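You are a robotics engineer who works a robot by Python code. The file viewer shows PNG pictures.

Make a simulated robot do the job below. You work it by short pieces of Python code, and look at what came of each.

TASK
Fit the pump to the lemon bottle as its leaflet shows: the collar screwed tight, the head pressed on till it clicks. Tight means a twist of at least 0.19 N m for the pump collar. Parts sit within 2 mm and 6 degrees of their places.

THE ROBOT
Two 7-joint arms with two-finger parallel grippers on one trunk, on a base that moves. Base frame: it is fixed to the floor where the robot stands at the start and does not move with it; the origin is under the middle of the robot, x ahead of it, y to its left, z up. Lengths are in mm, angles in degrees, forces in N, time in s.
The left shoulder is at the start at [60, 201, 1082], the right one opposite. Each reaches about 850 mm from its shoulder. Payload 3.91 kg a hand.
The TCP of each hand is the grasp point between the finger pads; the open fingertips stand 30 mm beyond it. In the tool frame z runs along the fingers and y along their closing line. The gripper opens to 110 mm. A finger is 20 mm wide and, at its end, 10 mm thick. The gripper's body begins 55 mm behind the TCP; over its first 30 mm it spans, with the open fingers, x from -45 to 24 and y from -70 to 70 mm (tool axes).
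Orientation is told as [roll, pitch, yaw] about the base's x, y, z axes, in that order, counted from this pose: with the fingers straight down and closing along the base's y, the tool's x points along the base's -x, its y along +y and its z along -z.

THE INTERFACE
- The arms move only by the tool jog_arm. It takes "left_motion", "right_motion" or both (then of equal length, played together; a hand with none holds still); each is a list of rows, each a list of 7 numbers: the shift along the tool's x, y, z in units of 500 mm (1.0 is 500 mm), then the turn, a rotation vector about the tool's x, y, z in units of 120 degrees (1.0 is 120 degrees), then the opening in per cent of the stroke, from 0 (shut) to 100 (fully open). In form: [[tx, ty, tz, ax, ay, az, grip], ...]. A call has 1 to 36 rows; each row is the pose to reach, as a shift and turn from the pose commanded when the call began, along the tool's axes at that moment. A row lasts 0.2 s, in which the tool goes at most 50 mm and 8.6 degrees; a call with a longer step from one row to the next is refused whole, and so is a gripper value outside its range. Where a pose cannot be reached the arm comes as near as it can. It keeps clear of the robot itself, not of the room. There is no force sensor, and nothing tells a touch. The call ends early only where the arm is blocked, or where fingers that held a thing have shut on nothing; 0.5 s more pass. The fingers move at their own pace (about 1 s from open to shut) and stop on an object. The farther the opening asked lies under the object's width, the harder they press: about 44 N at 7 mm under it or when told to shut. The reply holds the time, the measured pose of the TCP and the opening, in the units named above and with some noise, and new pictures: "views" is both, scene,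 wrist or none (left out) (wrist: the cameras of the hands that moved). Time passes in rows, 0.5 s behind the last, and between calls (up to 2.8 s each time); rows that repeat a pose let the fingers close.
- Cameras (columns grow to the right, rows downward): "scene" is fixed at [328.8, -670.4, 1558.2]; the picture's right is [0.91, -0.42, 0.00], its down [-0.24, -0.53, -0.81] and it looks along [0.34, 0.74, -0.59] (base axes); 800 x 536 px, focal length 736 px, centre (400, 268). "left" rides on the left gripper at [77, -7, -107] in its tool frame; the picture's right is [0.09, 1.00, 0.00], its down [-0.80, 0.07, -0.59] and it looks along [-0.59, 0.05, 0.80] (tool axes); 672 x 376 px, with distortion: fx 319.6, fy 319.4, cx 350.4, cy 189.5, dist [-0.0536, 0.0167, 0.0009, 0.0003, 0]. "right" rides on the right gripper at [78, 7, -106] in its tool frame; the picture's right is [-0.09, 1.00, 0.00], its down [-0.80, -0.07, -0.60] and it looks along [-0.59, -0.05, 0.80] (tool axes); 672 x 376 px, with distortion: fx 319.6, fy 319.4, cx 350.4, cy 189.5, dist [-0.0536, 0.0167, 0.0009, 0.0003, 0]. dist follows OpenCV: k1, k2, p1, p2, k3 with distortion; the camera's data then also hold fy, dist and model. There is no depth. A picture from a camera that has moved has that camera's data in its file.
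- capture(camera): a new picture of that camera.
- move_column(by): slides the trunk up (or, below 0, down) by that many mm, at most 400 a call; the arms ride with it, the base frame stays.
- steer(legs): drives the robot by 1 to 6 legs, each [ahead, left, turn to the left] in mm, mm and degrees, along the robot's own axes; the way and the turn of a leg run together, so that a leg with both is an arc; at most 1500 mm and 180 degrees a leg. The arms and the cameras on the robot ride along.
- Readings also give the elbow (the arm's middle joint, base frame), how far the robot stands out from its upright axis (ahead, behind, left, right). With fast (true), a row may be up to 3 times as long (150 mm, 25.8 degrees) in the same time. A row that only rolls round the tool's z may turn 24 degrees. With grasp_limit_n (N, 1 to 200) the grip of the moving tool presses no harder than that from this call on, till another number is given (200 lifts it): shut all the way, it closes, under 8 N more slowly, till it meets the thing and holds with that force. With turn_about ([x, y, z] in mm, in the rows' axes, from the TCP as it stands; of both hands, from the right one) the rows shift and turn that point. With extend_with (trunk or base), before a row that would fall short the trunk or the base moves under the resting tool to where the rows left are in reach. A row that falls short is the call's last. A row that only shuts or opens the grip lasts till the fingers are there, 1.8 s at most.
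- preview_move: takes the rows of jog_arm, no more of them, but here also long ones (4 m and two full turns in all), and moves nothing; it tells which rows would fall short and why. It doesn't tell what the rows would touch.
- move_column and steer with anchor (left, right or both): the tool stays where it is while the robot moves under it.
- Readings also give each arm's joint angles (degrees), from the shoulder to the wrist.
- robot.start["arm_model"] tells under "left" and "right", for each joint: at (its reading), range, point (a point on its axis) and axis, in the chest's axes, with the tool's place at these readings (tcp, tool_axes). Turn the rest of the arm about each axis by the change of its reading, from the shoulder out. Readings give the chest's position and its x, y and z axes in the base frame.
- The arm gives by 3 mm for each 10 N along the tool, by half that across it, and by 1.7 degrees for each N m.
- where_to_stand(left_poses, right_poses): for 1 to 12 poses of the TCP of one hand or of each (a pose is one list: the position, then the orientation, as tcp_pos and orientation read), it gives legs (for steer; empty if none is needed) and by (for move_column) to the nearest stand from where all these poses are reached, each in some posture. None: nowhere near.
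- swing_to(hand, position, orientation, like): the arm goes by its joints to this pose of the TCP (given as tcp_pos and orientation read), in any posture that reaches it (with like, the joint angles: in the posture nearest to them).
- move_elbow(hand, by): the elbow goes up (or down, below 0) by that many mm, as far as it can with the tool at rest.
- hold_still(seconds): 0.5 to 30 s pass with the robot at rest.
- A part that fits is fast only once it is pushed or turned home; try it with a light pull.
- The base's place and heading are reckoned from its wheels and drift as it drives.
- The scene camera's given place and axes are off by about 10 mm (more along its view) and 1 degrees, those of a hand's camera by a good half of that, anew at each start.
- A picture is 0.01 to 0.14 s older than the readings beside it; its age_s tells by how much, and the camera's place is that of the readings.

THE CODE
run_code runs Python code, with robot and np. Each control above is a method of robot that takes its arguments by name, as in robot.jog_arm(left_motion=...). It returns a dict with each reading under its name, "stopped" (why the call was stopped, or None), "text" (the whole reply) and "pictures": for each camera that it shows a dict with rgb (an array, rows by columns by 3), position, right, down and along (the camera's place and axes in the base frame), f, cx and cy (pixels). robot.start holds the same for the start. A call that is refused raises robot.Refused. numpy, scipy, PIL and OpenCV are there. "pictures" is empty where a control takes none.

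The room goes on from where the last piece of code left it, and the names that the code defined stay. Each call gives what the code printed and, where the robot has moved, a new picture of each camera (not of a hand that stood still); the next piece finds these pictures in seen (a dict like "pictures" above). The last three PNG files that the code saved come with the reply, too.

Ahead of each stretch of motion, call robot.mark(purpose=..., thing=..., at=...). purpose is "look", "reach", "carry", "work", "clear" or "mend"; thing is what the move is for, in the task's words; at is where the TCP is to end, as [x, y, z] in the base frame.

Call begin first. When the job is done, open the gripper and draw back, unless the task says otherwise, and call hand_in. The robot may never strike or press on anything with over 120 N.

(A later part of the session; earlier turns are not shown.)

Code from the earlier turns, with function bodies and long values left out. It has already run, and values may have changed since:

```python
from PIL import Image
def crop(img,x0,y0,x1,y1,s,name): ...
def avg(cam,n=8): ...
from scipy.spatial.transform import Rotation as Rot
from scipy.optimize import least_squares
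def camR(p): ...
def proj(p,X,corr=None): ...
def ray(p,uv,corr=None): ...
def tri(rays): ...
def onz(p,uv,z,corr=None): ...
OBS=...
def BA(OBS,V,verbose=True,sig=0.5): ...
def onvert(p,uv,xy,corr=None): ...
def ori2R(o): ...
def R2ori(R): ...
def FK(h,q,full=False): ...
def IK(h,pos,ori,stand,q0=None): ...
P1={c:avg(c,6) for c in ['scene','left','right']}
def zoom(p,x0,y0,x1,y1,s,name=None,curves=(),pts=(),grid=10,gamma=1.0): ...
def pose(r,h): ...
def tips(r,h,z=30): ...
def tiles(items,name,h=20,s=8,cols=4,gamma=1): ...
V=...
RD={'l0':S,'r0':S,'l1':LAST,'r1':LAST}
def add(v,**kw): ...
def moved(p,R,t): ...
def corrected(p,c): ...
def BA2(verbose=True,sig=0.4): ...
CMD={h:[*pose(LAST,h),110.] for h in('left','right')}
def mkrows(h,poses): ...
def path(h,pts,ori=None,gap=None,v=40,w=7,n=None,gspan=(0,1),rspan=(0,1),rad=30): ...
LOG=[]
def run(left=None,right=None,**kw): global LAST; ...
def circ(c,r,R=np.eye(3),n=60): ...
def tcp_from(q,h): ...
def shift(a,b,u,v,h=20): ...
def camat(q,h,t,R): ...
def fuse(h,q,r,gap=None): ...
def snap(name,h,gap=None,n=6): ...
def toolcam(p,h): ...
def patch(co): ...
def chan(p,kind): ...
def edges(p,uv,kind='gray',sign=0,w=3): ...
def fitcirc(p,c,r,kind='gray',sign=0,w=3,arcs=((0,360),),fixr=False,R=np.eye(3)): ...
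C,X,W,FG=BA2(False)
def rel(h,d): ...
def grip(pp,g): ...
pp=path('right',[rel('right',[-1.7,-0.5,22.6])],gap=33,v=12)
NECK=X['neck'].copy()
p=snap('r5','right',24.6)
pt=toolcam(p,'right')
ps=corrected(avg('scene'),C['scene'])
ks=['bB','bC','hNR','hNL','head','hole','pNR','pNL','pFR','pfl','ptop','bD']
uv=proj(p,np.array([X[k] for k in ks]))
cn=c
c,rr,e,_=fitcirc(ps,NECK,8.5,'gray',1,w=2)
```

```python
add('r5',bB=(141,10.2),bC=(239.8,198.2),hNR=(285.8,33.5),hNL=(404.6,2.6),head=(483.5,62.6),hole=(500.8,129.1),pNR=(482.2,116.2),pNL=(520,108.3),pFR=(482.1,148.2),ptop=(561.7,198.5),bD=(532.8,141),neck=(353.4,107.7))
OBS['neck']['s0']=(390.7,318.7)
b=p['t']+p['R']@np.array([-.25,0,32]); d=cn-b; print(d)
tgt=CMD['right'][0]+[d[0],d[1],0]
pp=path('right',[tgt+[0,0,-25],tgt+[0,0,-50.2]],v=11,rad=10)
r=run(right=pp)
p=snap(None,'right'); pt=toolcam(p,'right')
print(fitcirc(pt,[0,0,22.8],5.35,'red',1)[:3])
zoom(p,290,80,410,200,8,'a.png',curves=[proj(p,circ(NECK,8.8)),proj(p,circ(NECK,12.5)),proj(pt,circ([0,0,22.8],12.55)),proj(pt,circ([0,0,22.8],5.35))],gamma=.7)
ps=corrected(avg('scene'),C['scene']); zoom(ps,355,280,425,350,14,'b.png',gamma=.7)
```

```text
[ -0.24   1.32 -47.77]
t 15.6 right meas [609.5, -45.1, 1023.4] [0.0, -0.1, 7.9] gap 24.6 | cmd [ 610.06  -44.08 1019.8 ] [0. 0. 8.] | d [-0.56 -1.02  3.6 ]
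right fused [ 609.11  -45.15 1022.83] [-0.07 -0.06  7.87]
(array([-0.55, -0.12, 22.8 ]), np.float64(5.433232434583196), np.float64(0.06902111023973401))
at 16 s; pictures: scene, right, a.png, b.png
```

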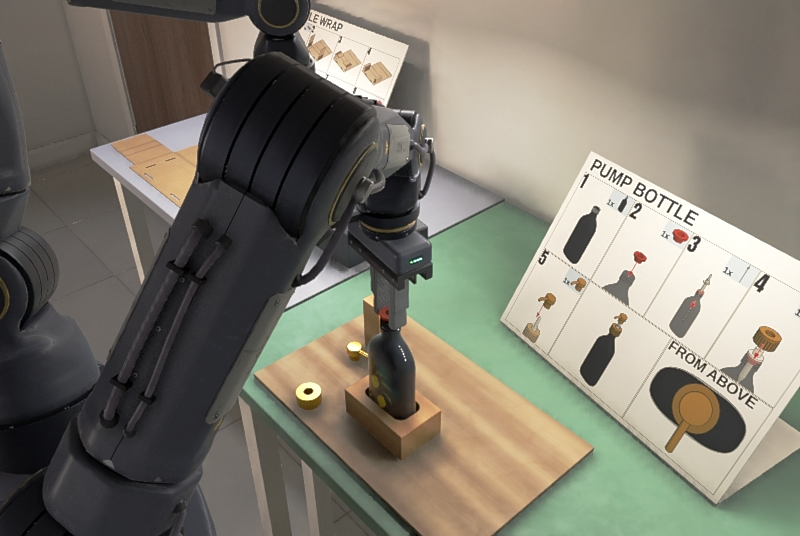

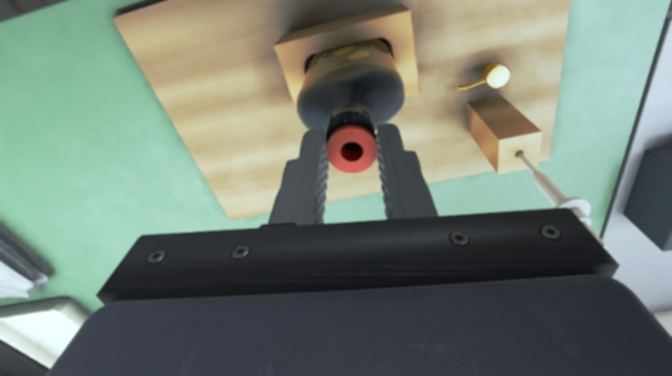

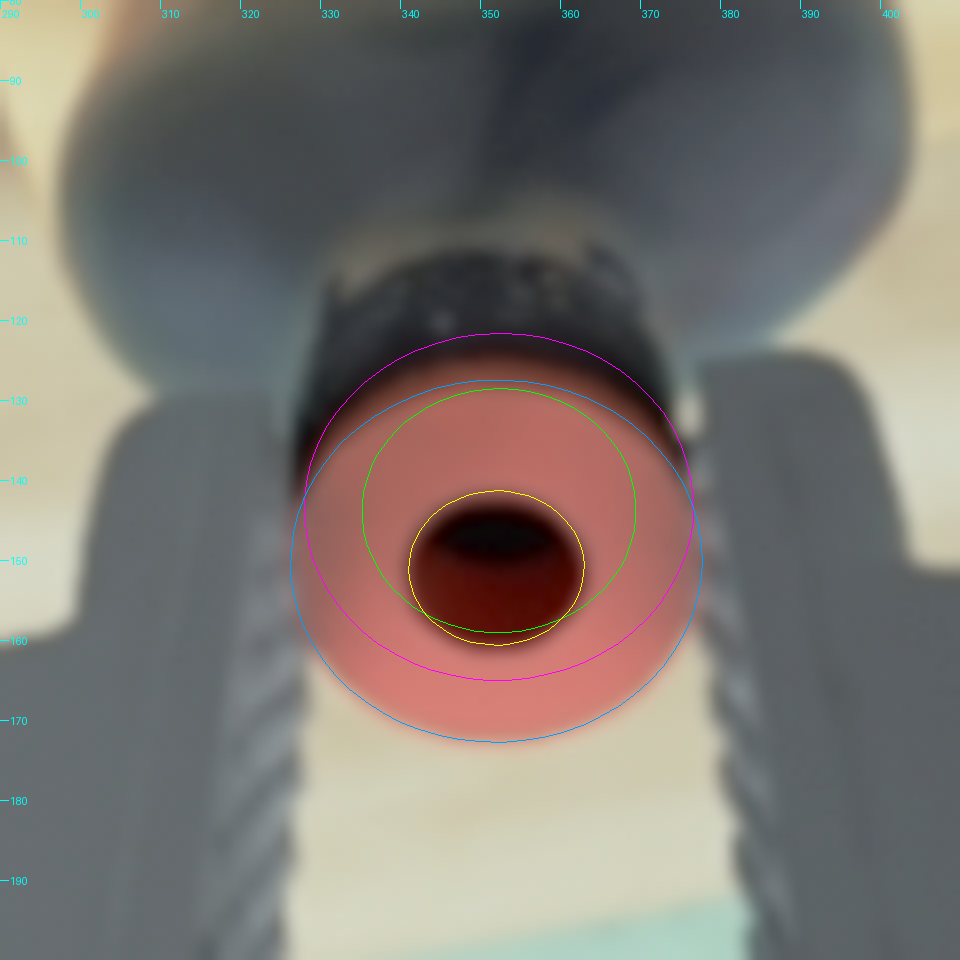

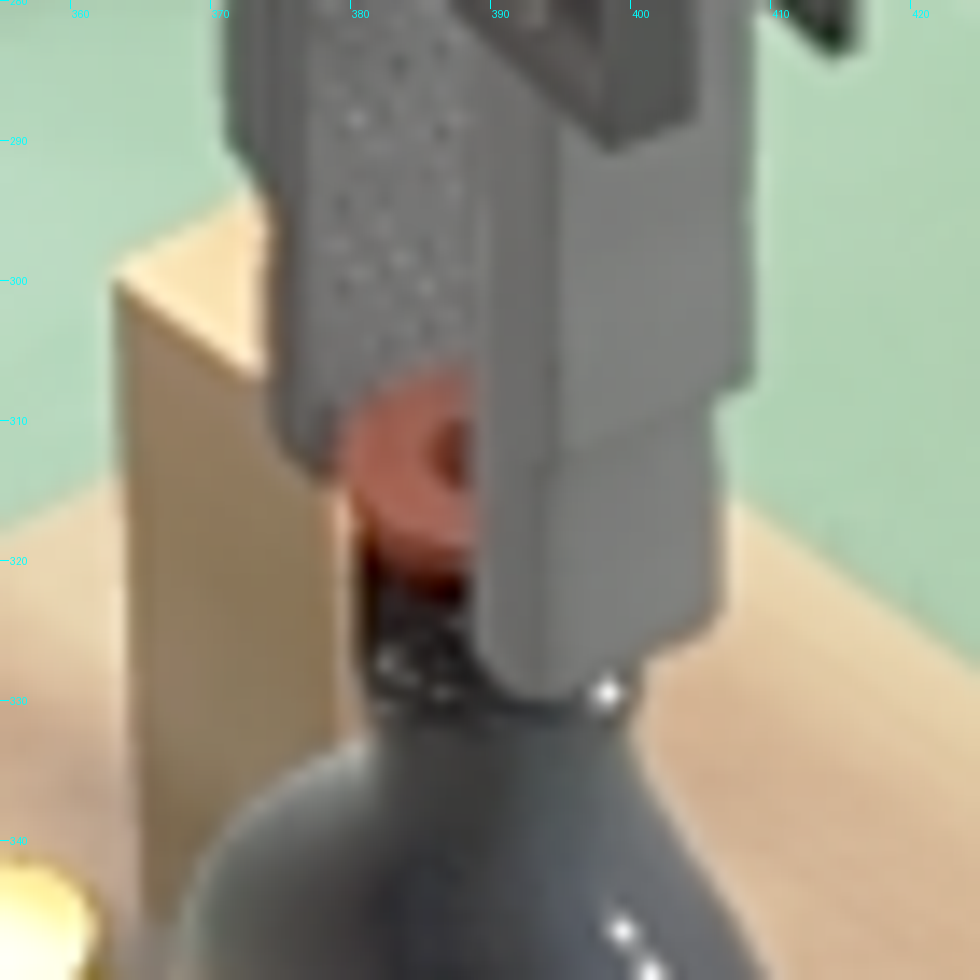

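```python
P5=W5=None
C,X,W,FG=BA2(False); print(C,X['neck']); NECK=X['neck'].copy()
def toolof(w,h):
    pt=toolcam(w,h); Rt=camR(w)@camR(pt).T; return w['position']-Rt@pt['position'],Rt
t5,R5=toolof(W['r5'],'right'); print('r5',t5,R2ori(R5))
# model edges for locating a hand camera: (a,b) segments
X['pFL']=X['pNL']+X['pFR']-X['pNR']; X['hFL']=X['hNL']+X['hFR']-X['hNR']
ZB=X['bA'][2]
def dn(k): return np.r_[X[k][:2],ZB]
SEG=[(X['bA'],X['bB']),(X['bB'],X['bC']),(X['bC'],X['bD']),(X['bD'],X['bA']),(X['hNR'],X['hNL']),(X['hNL'],X['hFL']),(X['hNR'],X['hFR']),(X['pNR'],X['pNL']),(X['pNR'],X['pFR']),(X['pNR'],dn('pNR')),(X['pNL'],dn('pNL')),(X['pFR'],dn('pFR'))]
def locate(p,h,show=None,fixrot=.12):
    t0,R0_=p['t'],p['R']; x=np.zeros(6)
    def cam(x): return corrected(camat(p,h,t0+x[:3],Rot.from_rotvec(np.radians(x[3:])).as_matrix()@R0_),C[h])
    for it in range(2):
        w=cam(x); P=[];E=[];N=[]
        for a,b in SEG:
            n=int(np.linalg.norm(np.diff(proj(w,np.array([a,b])),axis=0))/3); n=min(max(n,6),120)
            Q=a+np.linspace(.08,.92,n)[:,None]*(b-a); uv=proj(w,Q); e,st=edges(w,uv,'rgb',0,2.5)
            tg=np.gradient(uv,axis=0); nr=np.c_[tg[:,1],-tg[:,0]]; nr/=np.linalg.norm(nr,axis=1)[:,None]
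            m=(st>5)&(uv[:,0]>6)&(uv[:,0]<666)&(uv[:,1]>6)&(uv[:,1]<205)&(np.linalg.norm(e-uv,axis=1)<2.3)&((Q-w['position'])@w['along']>50)
            P+=list(Q[m]);E+=list(e[m]);N+=list(nr[m])
        P,E,N=map(np.array,(P,E,N))
        def f(x):
            r=((proj(cam(x),P)-E)*N).sum(1)/.4; r=np.sign(r)*np.sqrt(np.log1p(r*r))*.4
            return np.r_[r,x[:3]/1.,x[3:]/fixrot]
        s=least_squares(f,x); x=s.x
    w=cam(x); w['t']=t0+x[:3]; w['R']=Rot.from_rotvec(np.radians(x[3:])).as_matrix()@R0_
    print('located',w['t'],R2ori(w['R']),'n',len(P),'med',np.median(abs(((proj(w,P)-E)*N).sum(1))).round(2),'sd',np.sqrt(np.diag(np.linalg.inv(s.jac.T@s.jac))))
    if show: zoom(w,0,0,672,230,2,show,pts=E[::3],grid=50)
    return w
p5=dict(W['r5']); p5['t'],p5['R']=pose(RD['r5'],'right'); locate(p5,'right')
w=locate(p,'right','a.png')
print('bottle shift in scene',shift(P1['scene'],ps,392,352,14), shift(P1['scene'],ps,400,440,14))
zoom(w,300,90,400,190,10,'b.png',curves=[proj(w,circ(NECK,12.5)),proj(w,circ(NECK-[0,0,12],12.5))],gamma=.6)
pl=corrected(avg('left'),C['left']); zoom(pl,110,70,210,160,10,'c.png',gamma=.6,curves=[proj(pl,circ(NECK,12.5))])
```

```text
{'scene': array([ 5.01,  2.18, -9.83,  0.37,  0.11,  0.56]), 'left': array([-8.2 , -2.08,  1.17,  0.1 ,  0.12, -0.73]), 'right': array([-2.53,  6.6 , -5.66,  0.76,  0.56, -0.12])} [610.3  -45.07 990.61]
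r5 [ 610.34  -46.33 1070.29] [-0.24  0.01  7.84]
located [ 610.5   -46.11 1070.46] [-0.32  0.08  7.79] n 329 med 0.22 sd [0.36 0.35 0.24 0.06 0.09 0.06]
located [ 609.01  -44.65 1022.86] [-0.19  0.04  7.78] n 368 med 0.21 sd [0.27 0.26 0.18 0.05 0.08 0.06]
bottle shift in scene [0.03 0.54] [0.02 0.03]
at 16 s; pictures: a.png, b.png, c.png
```

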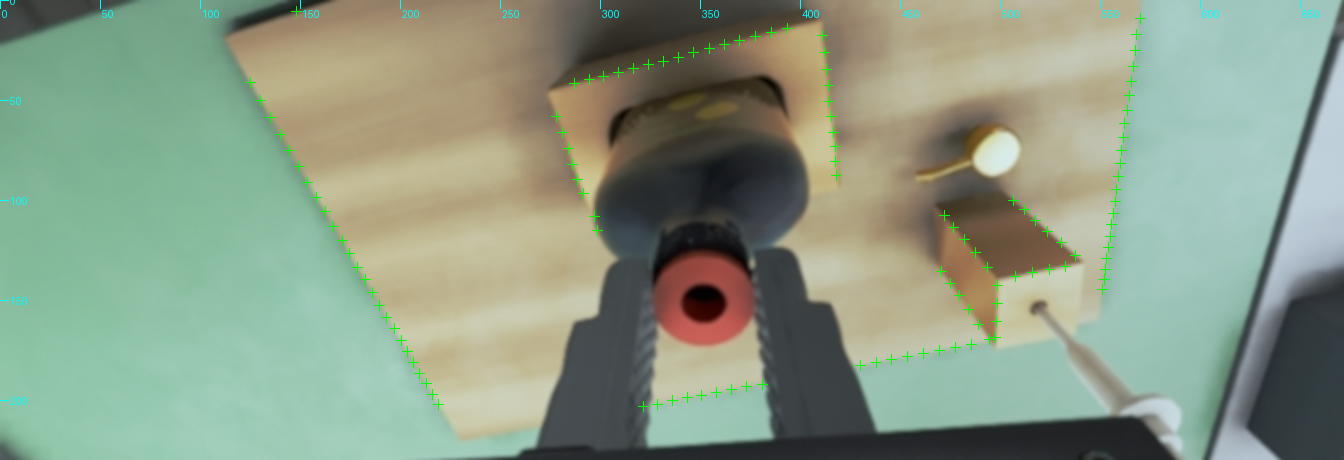

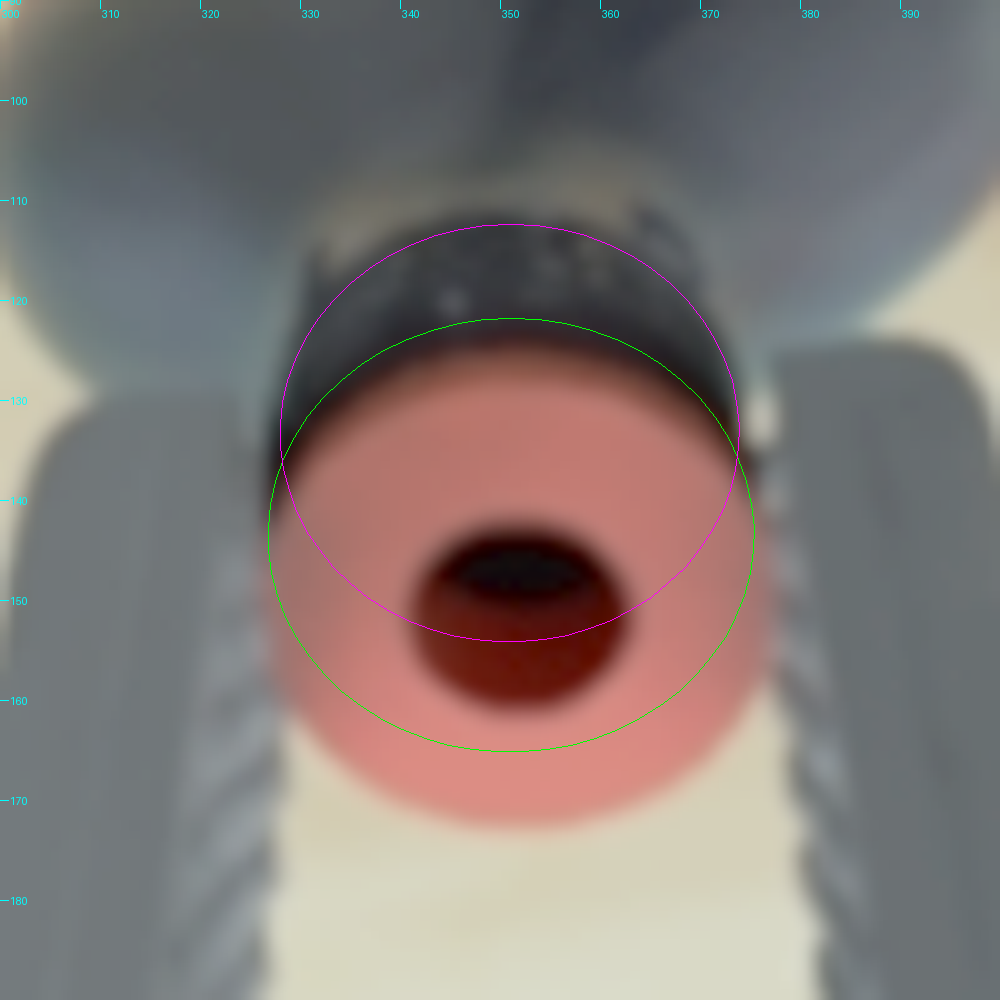

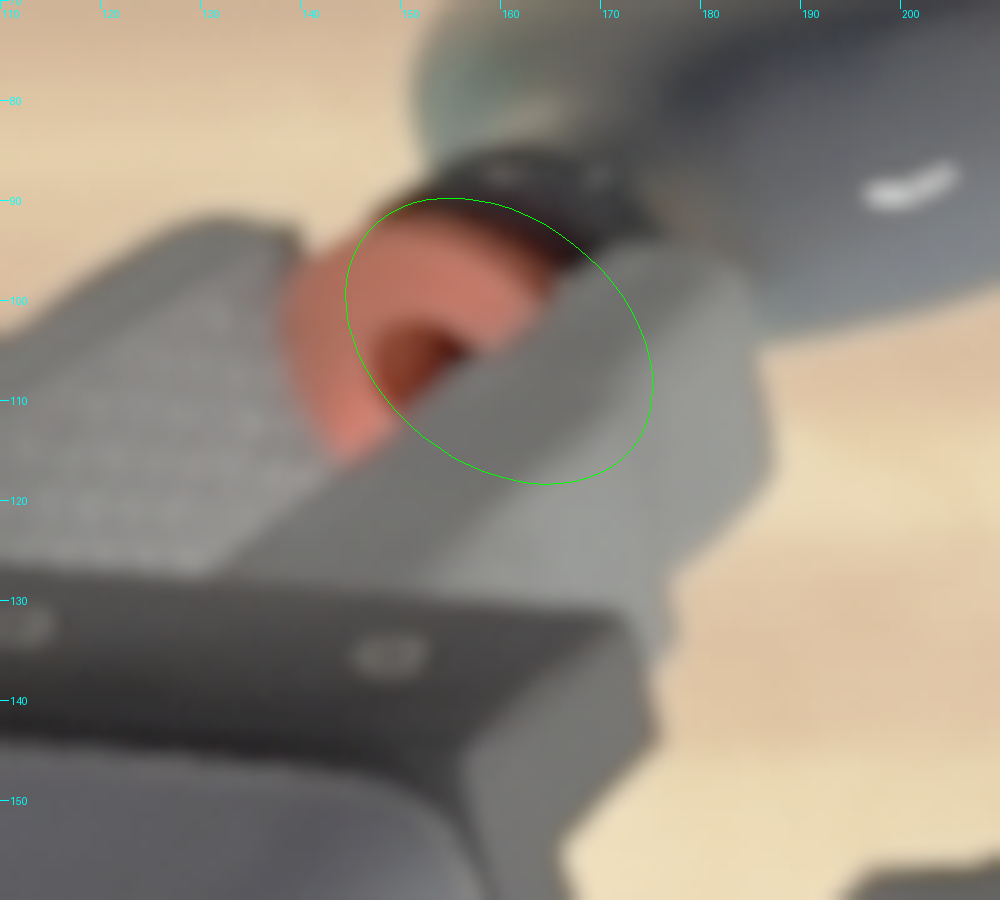

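```python
def Ry(a): return Rot.from_euler('y',a,degrees=True).as_matrix()
def ins_curves(pt,x,z,a,H=9.0):
    R=Ry(a); c=np.array([x,0,z]); return [proj(pt,circ(c,12.55,R)),proj(pt,circ(c,5.4,R)),proj(pt,circ(c+R@[0,0,H],5.4,R)),proj(pt,circ(c+R@[0,0,2.5],12.55,R))]
pt5=toolcam(V['r5'][1],'right'); pt=toolcam(p,'right')
for q in (pt5,pt):
    col=q['rgb'][120:178,351:354].astype(float).mean(1); g=np.linalg.norm(np.gradient(col,axis=0),axis=1)
    pk=[(round(120.5+i+0.5*(g[i-1]-g[i+1])/(g[i-1]-2*g[i]+g[i+1]),1),int(g[i])) for i in range(1,len(g)-1) if g[i]>g[i-1] and g[i]>=g[i+1] and g[i]>6]; print([(float(a),b) for a,b in pk])
for x,z,a in [(-.2,22.8,0),(-.4,22.8,6),(-.4,22.8,9),(-.4,22.8,12)]:
    print(a,[(round(float(c[:,1].min()),1),round(float(c[:,1].max()),1)) for c in ins_curves(pt,x,z,a)])
A=zoom(pt5,315,115,390,185,9,curves=ins_curves(pt5,-.2,22.8,0),gamma=.6);B=zoom(pt,315,115,390,185,9,curves=ins_curves(pt,-.4,22.8,9),gamma=.6)
o=Image.new('RGB',(A.width*2,A.height)); o.paste(A,(0,0)); o.paste(B,(A.width,0)); o.save('a.png')
```

```text
[(125.5, 21), (128.4, 18), (141.1, 44), (152.6, 92), (161.3, 57), (173.2, 43)]
[(125.6, 26), (128.1, 26), (142.4, 55), (150.8, 11), (161.3, 58), (172.9, 35)]
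0 [(127.9, 173.1), (141.6, 161.1), (133.4, 152.2), (125.7, 170.5)]
6 [(129.6, 172.0), (142.6, 160.8), (132.6, 150.5), (126.8, 169.0)]
9 [(130.4, 171.2), (143.0, 160.5), (132.1, 149.4), (127.4, 168.0)]
12 [(131.2, 170.3), (143.3, 160.1), (131.7, 148.4), (128.0, 166.9)]
at 16 s; pictures: a.png
```

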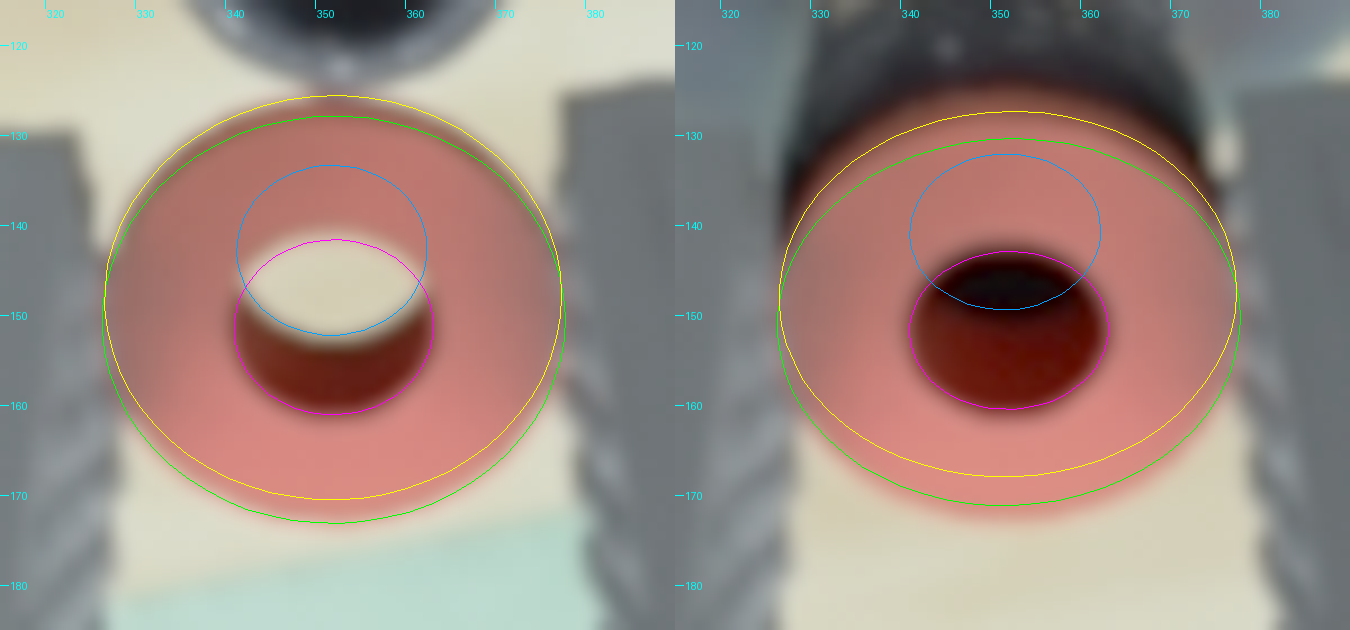

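```python
r=run(right=path('right',[CMD['right'][0]+[0.7,-0.1,3.2]],n=2))
p=snap(None,'right'); w=locate(p,'right')
print('offset',w['t']+w['R']@[-.2,0,32.3]-NECK-[.16,.22,0])
zoom(w,300,90,400,190,10,'b.png',curves=[proj(w,circ(NECK,12.5)),proj(w,circ(NECK-[0,0,12],12.5))],gamma=.6)
```

```text
t 16.3 right meas [610.1, -45.0, 1024.2] [-0.1, 0.0, 7.9] gap 24.6 | cmd [ 610.76  -44.18 1023.  ] [0. 0. 8.] | d [-0.66 -0.82  1.2 ]
right fused [ 610.    -44.24 1023.93] [-0.13  0.02  7.87]
located [ 609.2   -44.75 1023.58] [-0.25  0.16  7.78] n 367 med 0.23 sd [0.27 0.27 0.19 0.05 0.08 0.06]
offset [-1.14 -0.03  0.68]
at 16 s; pictures: scene, b.png
```

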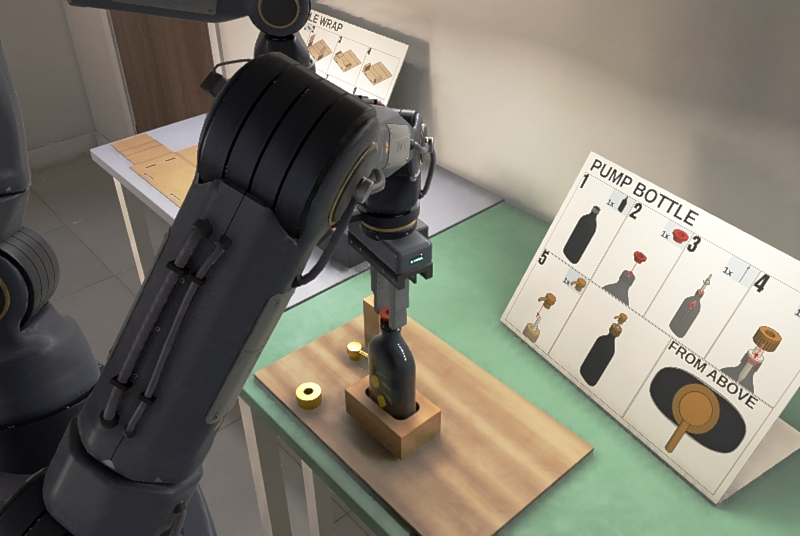

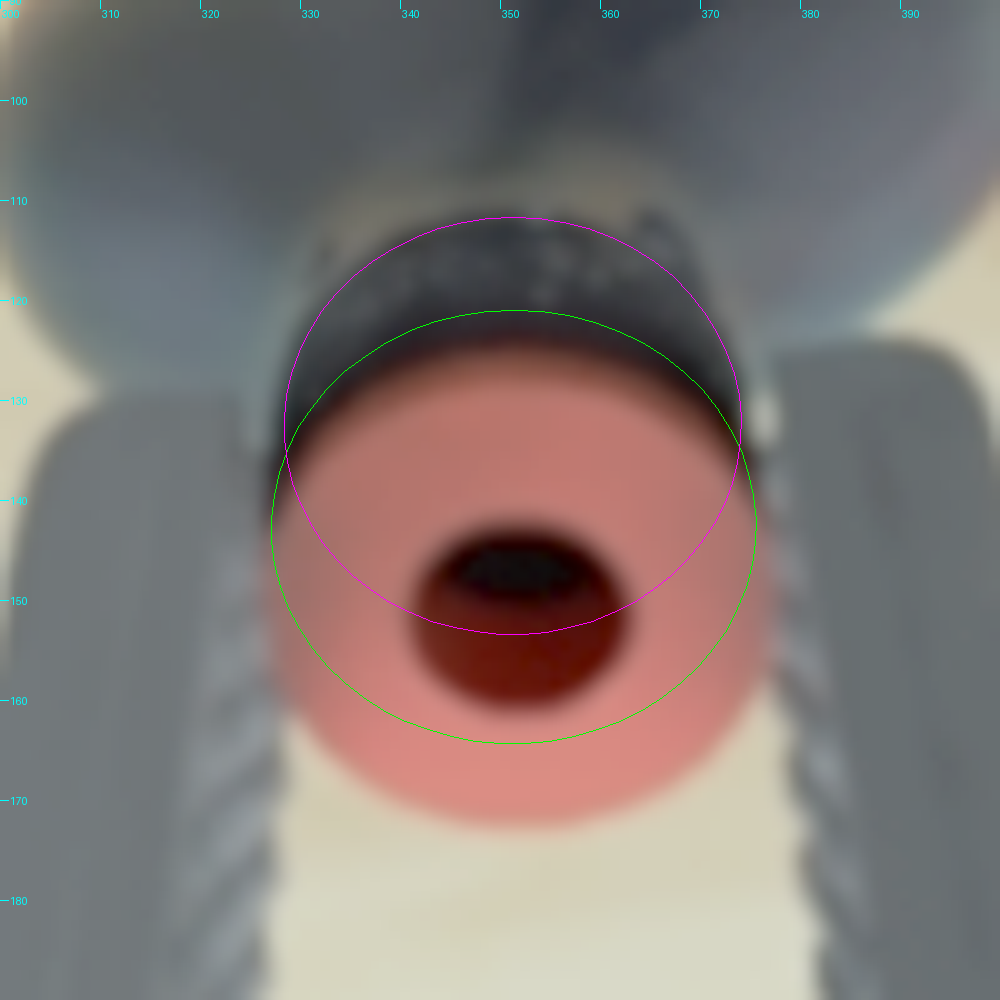

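```python
c0=CMD['right'][0]; Rr=CMD['right'][1]
r=run(right=[(c0+d,Rr,0) for d in ([1.2,0,0.2],[1.2,0,0],[1.2,0,-1],[1.2,0,-2.2],[1.2,0,-3.2])])
p=snap(None,'right'); w=locate(p,'right')
print('offset',w['t']+w['R']@[-.2,0,32.3]-NECK-[.16,.22,0])
zoom(w,300,90,400,190,10,'a.png',curves=[proj(w,circ(NECK,12.5)),proj(w,circ(NECK-[0,0,12],12.5))],gamma=.6)
ps=corrected(avg('scene'),C['scene']); zoom(ps,355,280,425,350,14,'b.png',gamma=.7)
```

```text
t 17.5 right meas [609.9, -44.2, 1023.1] [0.0, -0.1, 7.9] gap 24.6 | cmd [ 611.96  -44.18 1019.8 ] [0. 0. 8.] | d [-2.06 -0.02  3.3 ]
right fused [ 610.05  -43.71 1022.62] [-0.03 -0.06  7.85]
located [ 610.8   -43.5  1022.98] [-0.21  0.01  7.77] n 368 med 0.2 sd [0.27 0.26 0.18 0.05 0.08 0.06]
offset [0.54 1.26 0.08]
at 18 s; pictures: scene, a.png, b.png
```

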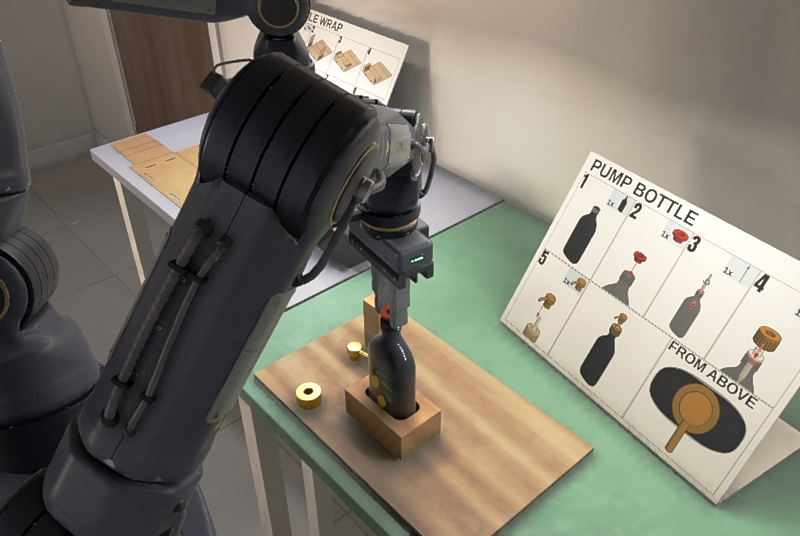

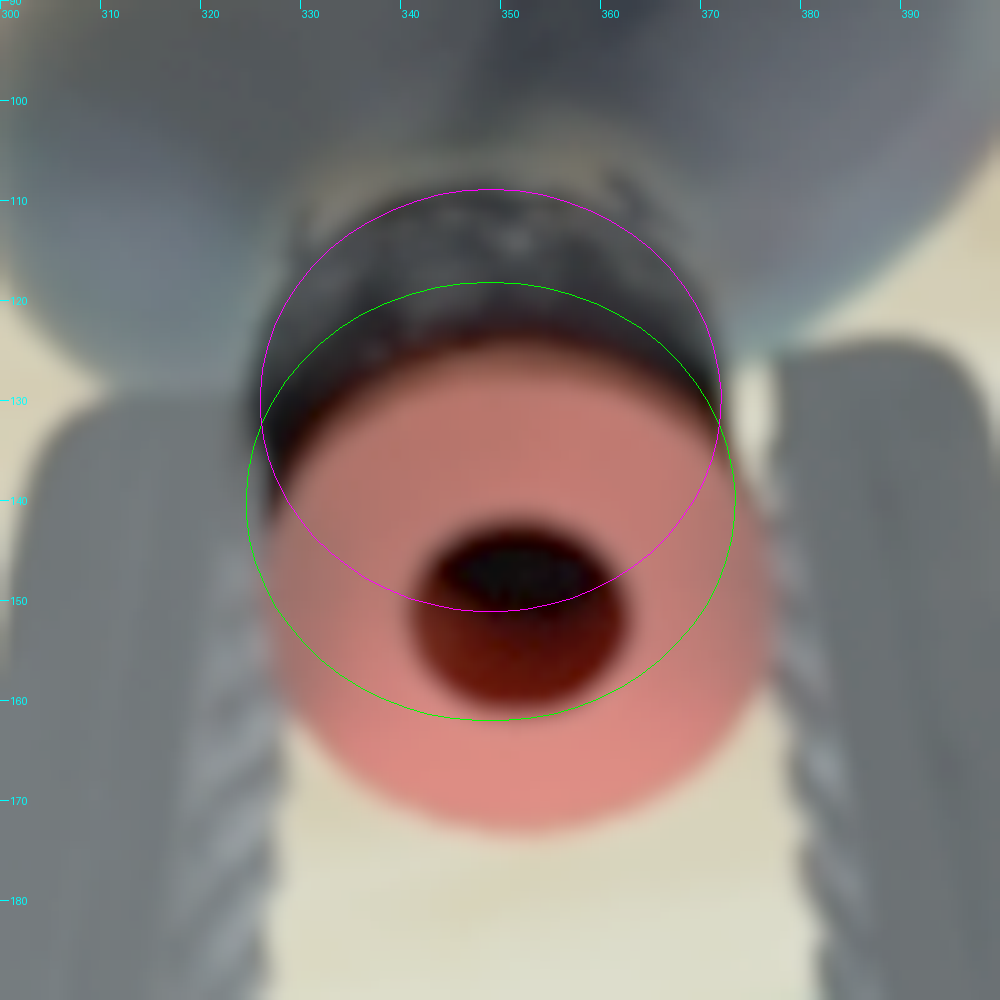

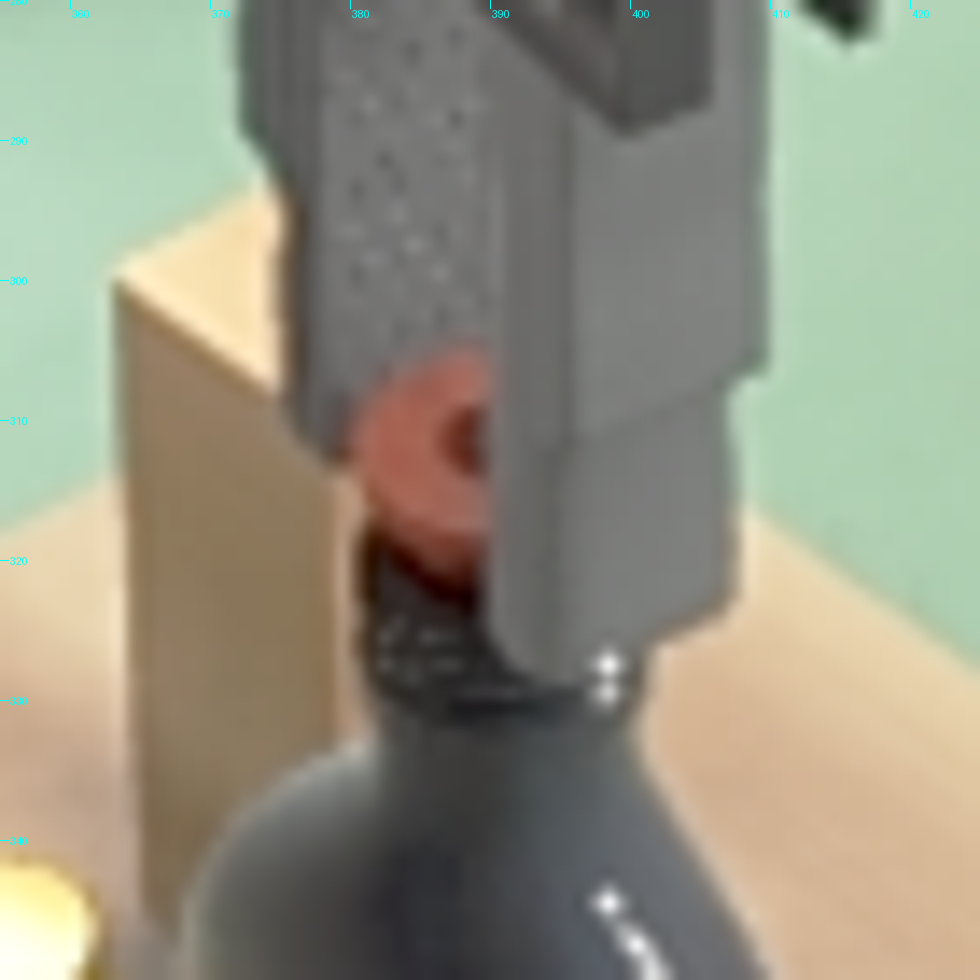

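```python
print(LOG[-3]['right_joint angles'],LOG[-2]['right_joint angles'],LOG[-1]['right_joint angles'])
c0=CMD['right'][0]
r=run(right=[(c0+d,Rr,0) for d in ([-.3,-.6,1.8],[-.6,-1.4,1.8],[-.6,-1.4,1],[-.6,-1.4,0])])
print(r['right_joint angles'])
p=snap(None,'right'); w=locate(p,'right')
print('offset',w['t']+w['R']@[-.2,0,32.3]-NECK-[.16,.22,0])
zoom(w,300,90,400,190,10,'a.png',curves=[proj(w,circ(NECK,12.5)),proj(w,circ(NECK-[0,0,12],12.5))],gamma=.6)
ps=corrected(avg('scene'),C['scene']); zoom(ps,355,280,425,350,14,'b.png',gamma=.7)
```

```text
[-24.9, 38.7, 9.5, 90.1, -25.3, 65.2, 46.3] [-24.9, 38.6, 9.5, 90.0, -25.2, 65.5, 46.2] [-24.9, 39.1, 9.4, 89.6, -25.3, 65.3, 46.2]
t 18.6 right meas [611.0, -43.8, 1022.1] [0.1, -0.1, 7.9] gap 24.6 | cmd [ 611.36  -45.58 1019.8 ] [0. 0. 8.] | d [-0.36  1.78  2.3 ]
[-24.7, 38.7, 9.4, 90.0, -25.3, 65.1, 46.0]
right fused [ 610.96  -44.58 1021.95] [ 0.06 -0.05  7.9 ]
located [ 610.48  -45.1  1023.15] [-0.1   0.05  7.81] n 367 med 0.21 sd [0.27 0.27 0.18 0.05 0.08 0.06]
offset [ 0.19 -0.28  0.25]
at 19 s; pictures: scene, a.png, b.png
```

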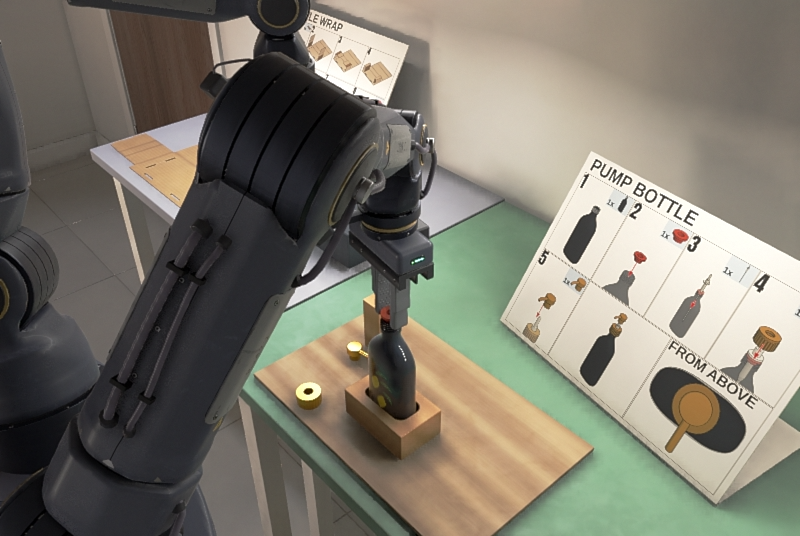

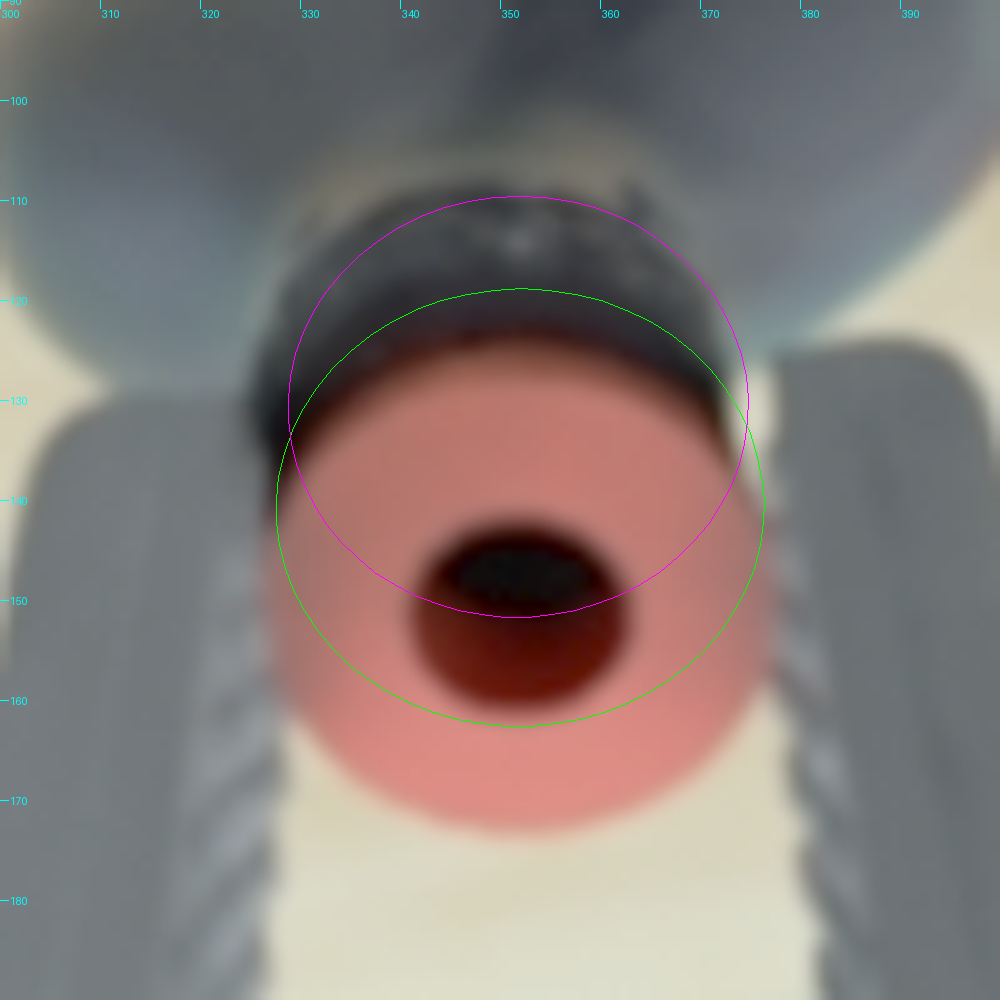

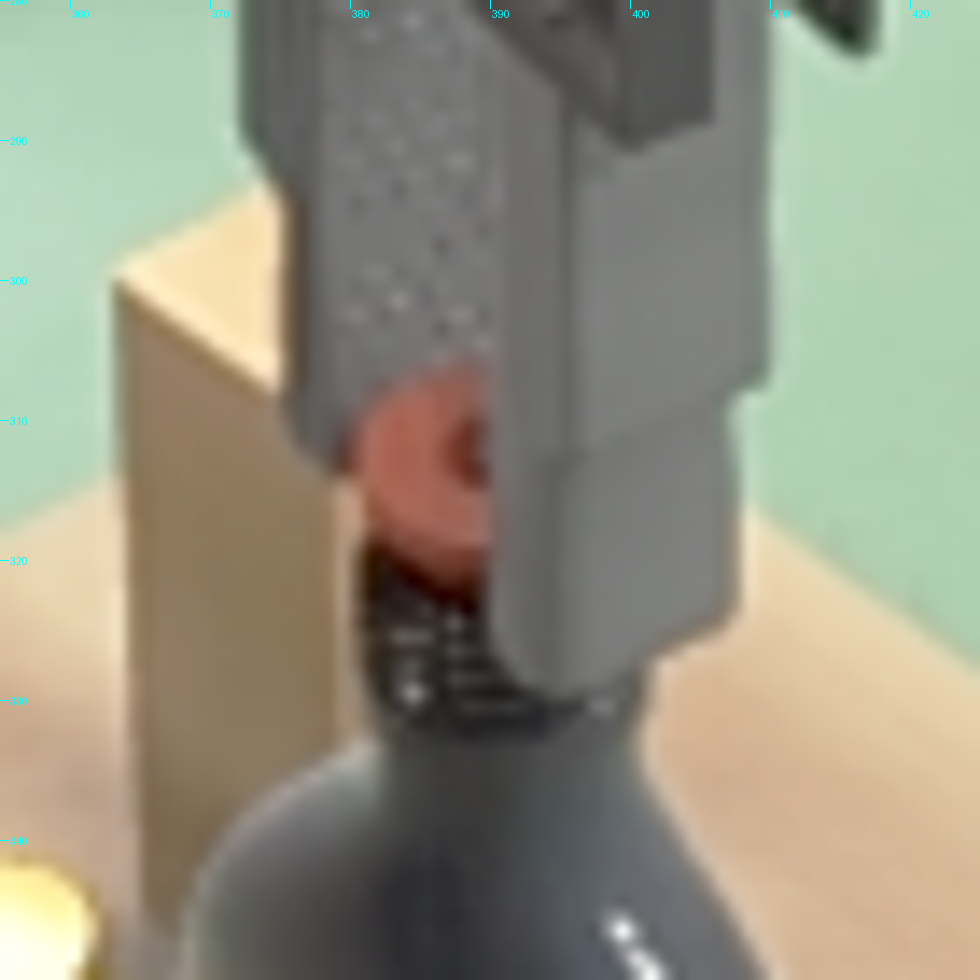

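```python
r=run(right=path('right',[CMD['right'][0]+[0,0,5]],n=2))
print(r['right_joint angles'])
p=snap(None,'right'); w=locate(p,'right')
print('offset',w['t']+w['R']@[-.2,0,32.3]-NECK-[.16,.22,0])
zoom(w,300,90,400,190,10,'a.png',curves=[proj(w,circ(NECK,12.5)),proj(w,circ(NECK-[0,0,12],12.5))],gamma=.6)
ps=corrected(avg('scene'),C['scene']); zoom(ps,355,280,425,350,14,'b.png',gamma=.7)
```

```text
t 19.2 right meas [610.2, -45.7, 1025.4] [0.1, -0.1, 7.9] gap 24.6 | cmd [ 611.36  -45.58 1024.8 ] [0. 0. 8.] | d [-1.16 -0.12  0.6 ]
[-24.8, 38.4, 9.5, 90.0, -25.1, 65.5, 46.0]
right fused [ 609.69  -45.48 1025.44] [ 0.05 -0.04  7.88]
located [ 609.93  -45.51 1025.  ] [-0.09  0.06  7.77] n 368 med 0.21 sd [0.28 0.27 0.19 0.05 0.08 0.06]
offset [-0.36 -0.69  2.09]
at 19 s; pictures: scene, a.png, b.png
```

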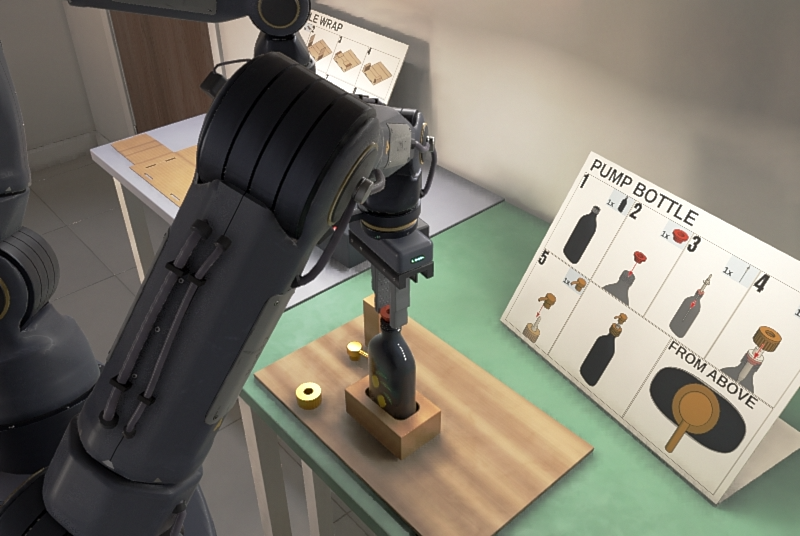

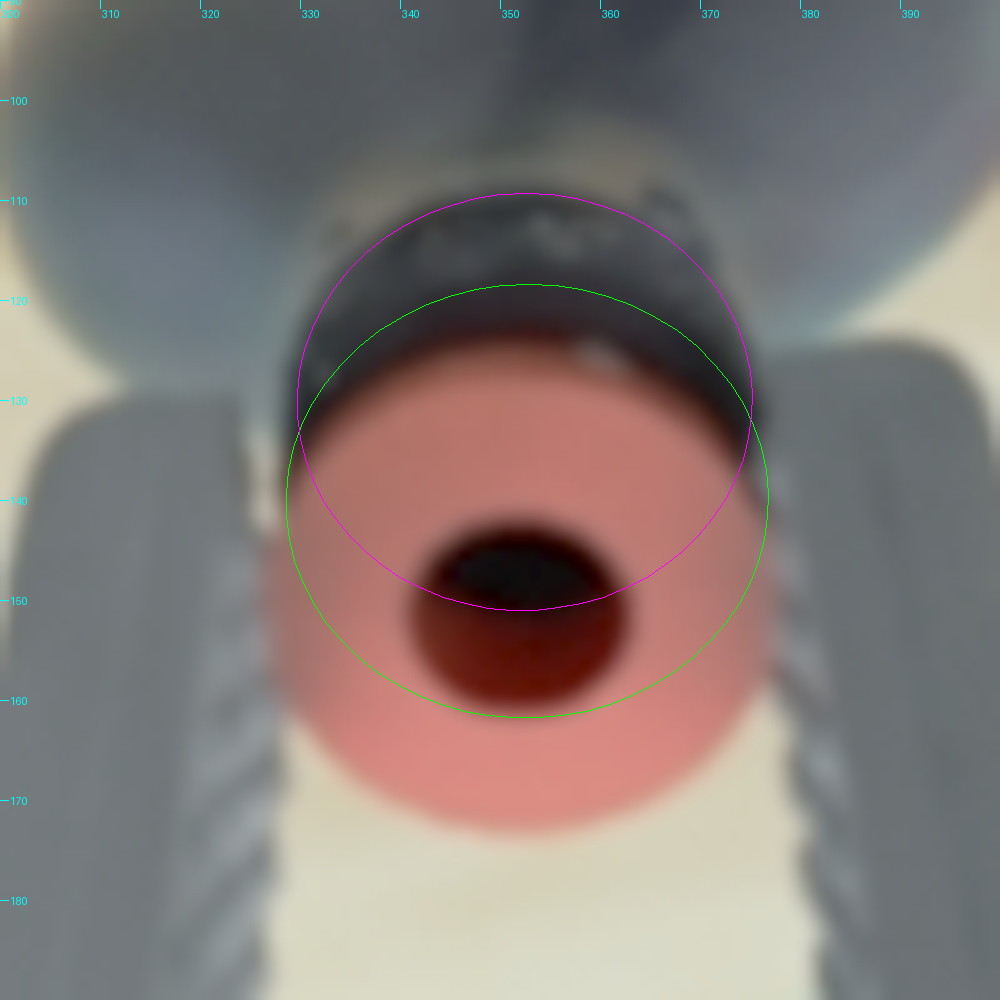

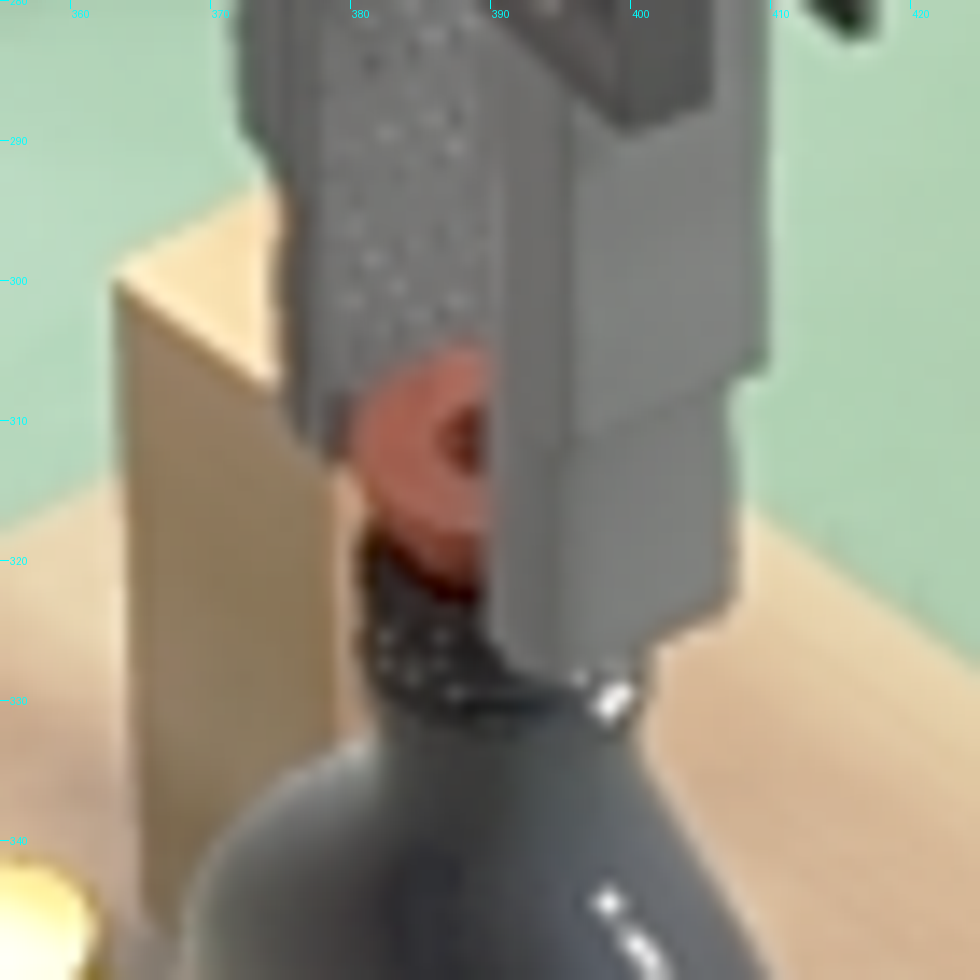

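```python
r=run(right=path('right',[CMD['right'][0]+[0,0.2,-5]],n=4))
print(r['right_joint angles'])
p=snap(None,'right'); w=locate(p,'right')
print('offset',w['t']+w['R']@[-.2,0,32.3]-NECK-[.16,.22,0])
zoom(w,300,90,400,190,10,'a.png',curves=[proj(w,circ(NECK,12.5)),proj(w,circ(NECK-[0,0,12],12.5))],gamma=.6)
ps=corrected(avg('scene'),C['scene']); zoom(ps,355,280,425,350,14,'b.png',gamma=.7)
```

```text
t 20.2 right meas [612.1, -45.5, 1023.1] [0.1, -0.2, 7.9] gap 24.6 | cmd [ 611.36  -45.38 1019.8 ] [0. 0. 8.] | d [ 0.74 -0.12  3.3 ]
[-24.7, 38.6, 9.4, 90.1, -25.3, 65.0, 46.0]
right fused [ 610.83  -45.24 1022.85] [ 0.   -0.13  7.89]
located [ 610.52  -45.47 1023.16] [-0.11 -0.01  7.79] n 369 med 0.21 sd [0.27 0.27 0.18 0.05 0.08 0.06]
offset [ 0.27 -0.65  0.25]
at 20 s; pictures: scene, a.png, b.png
```

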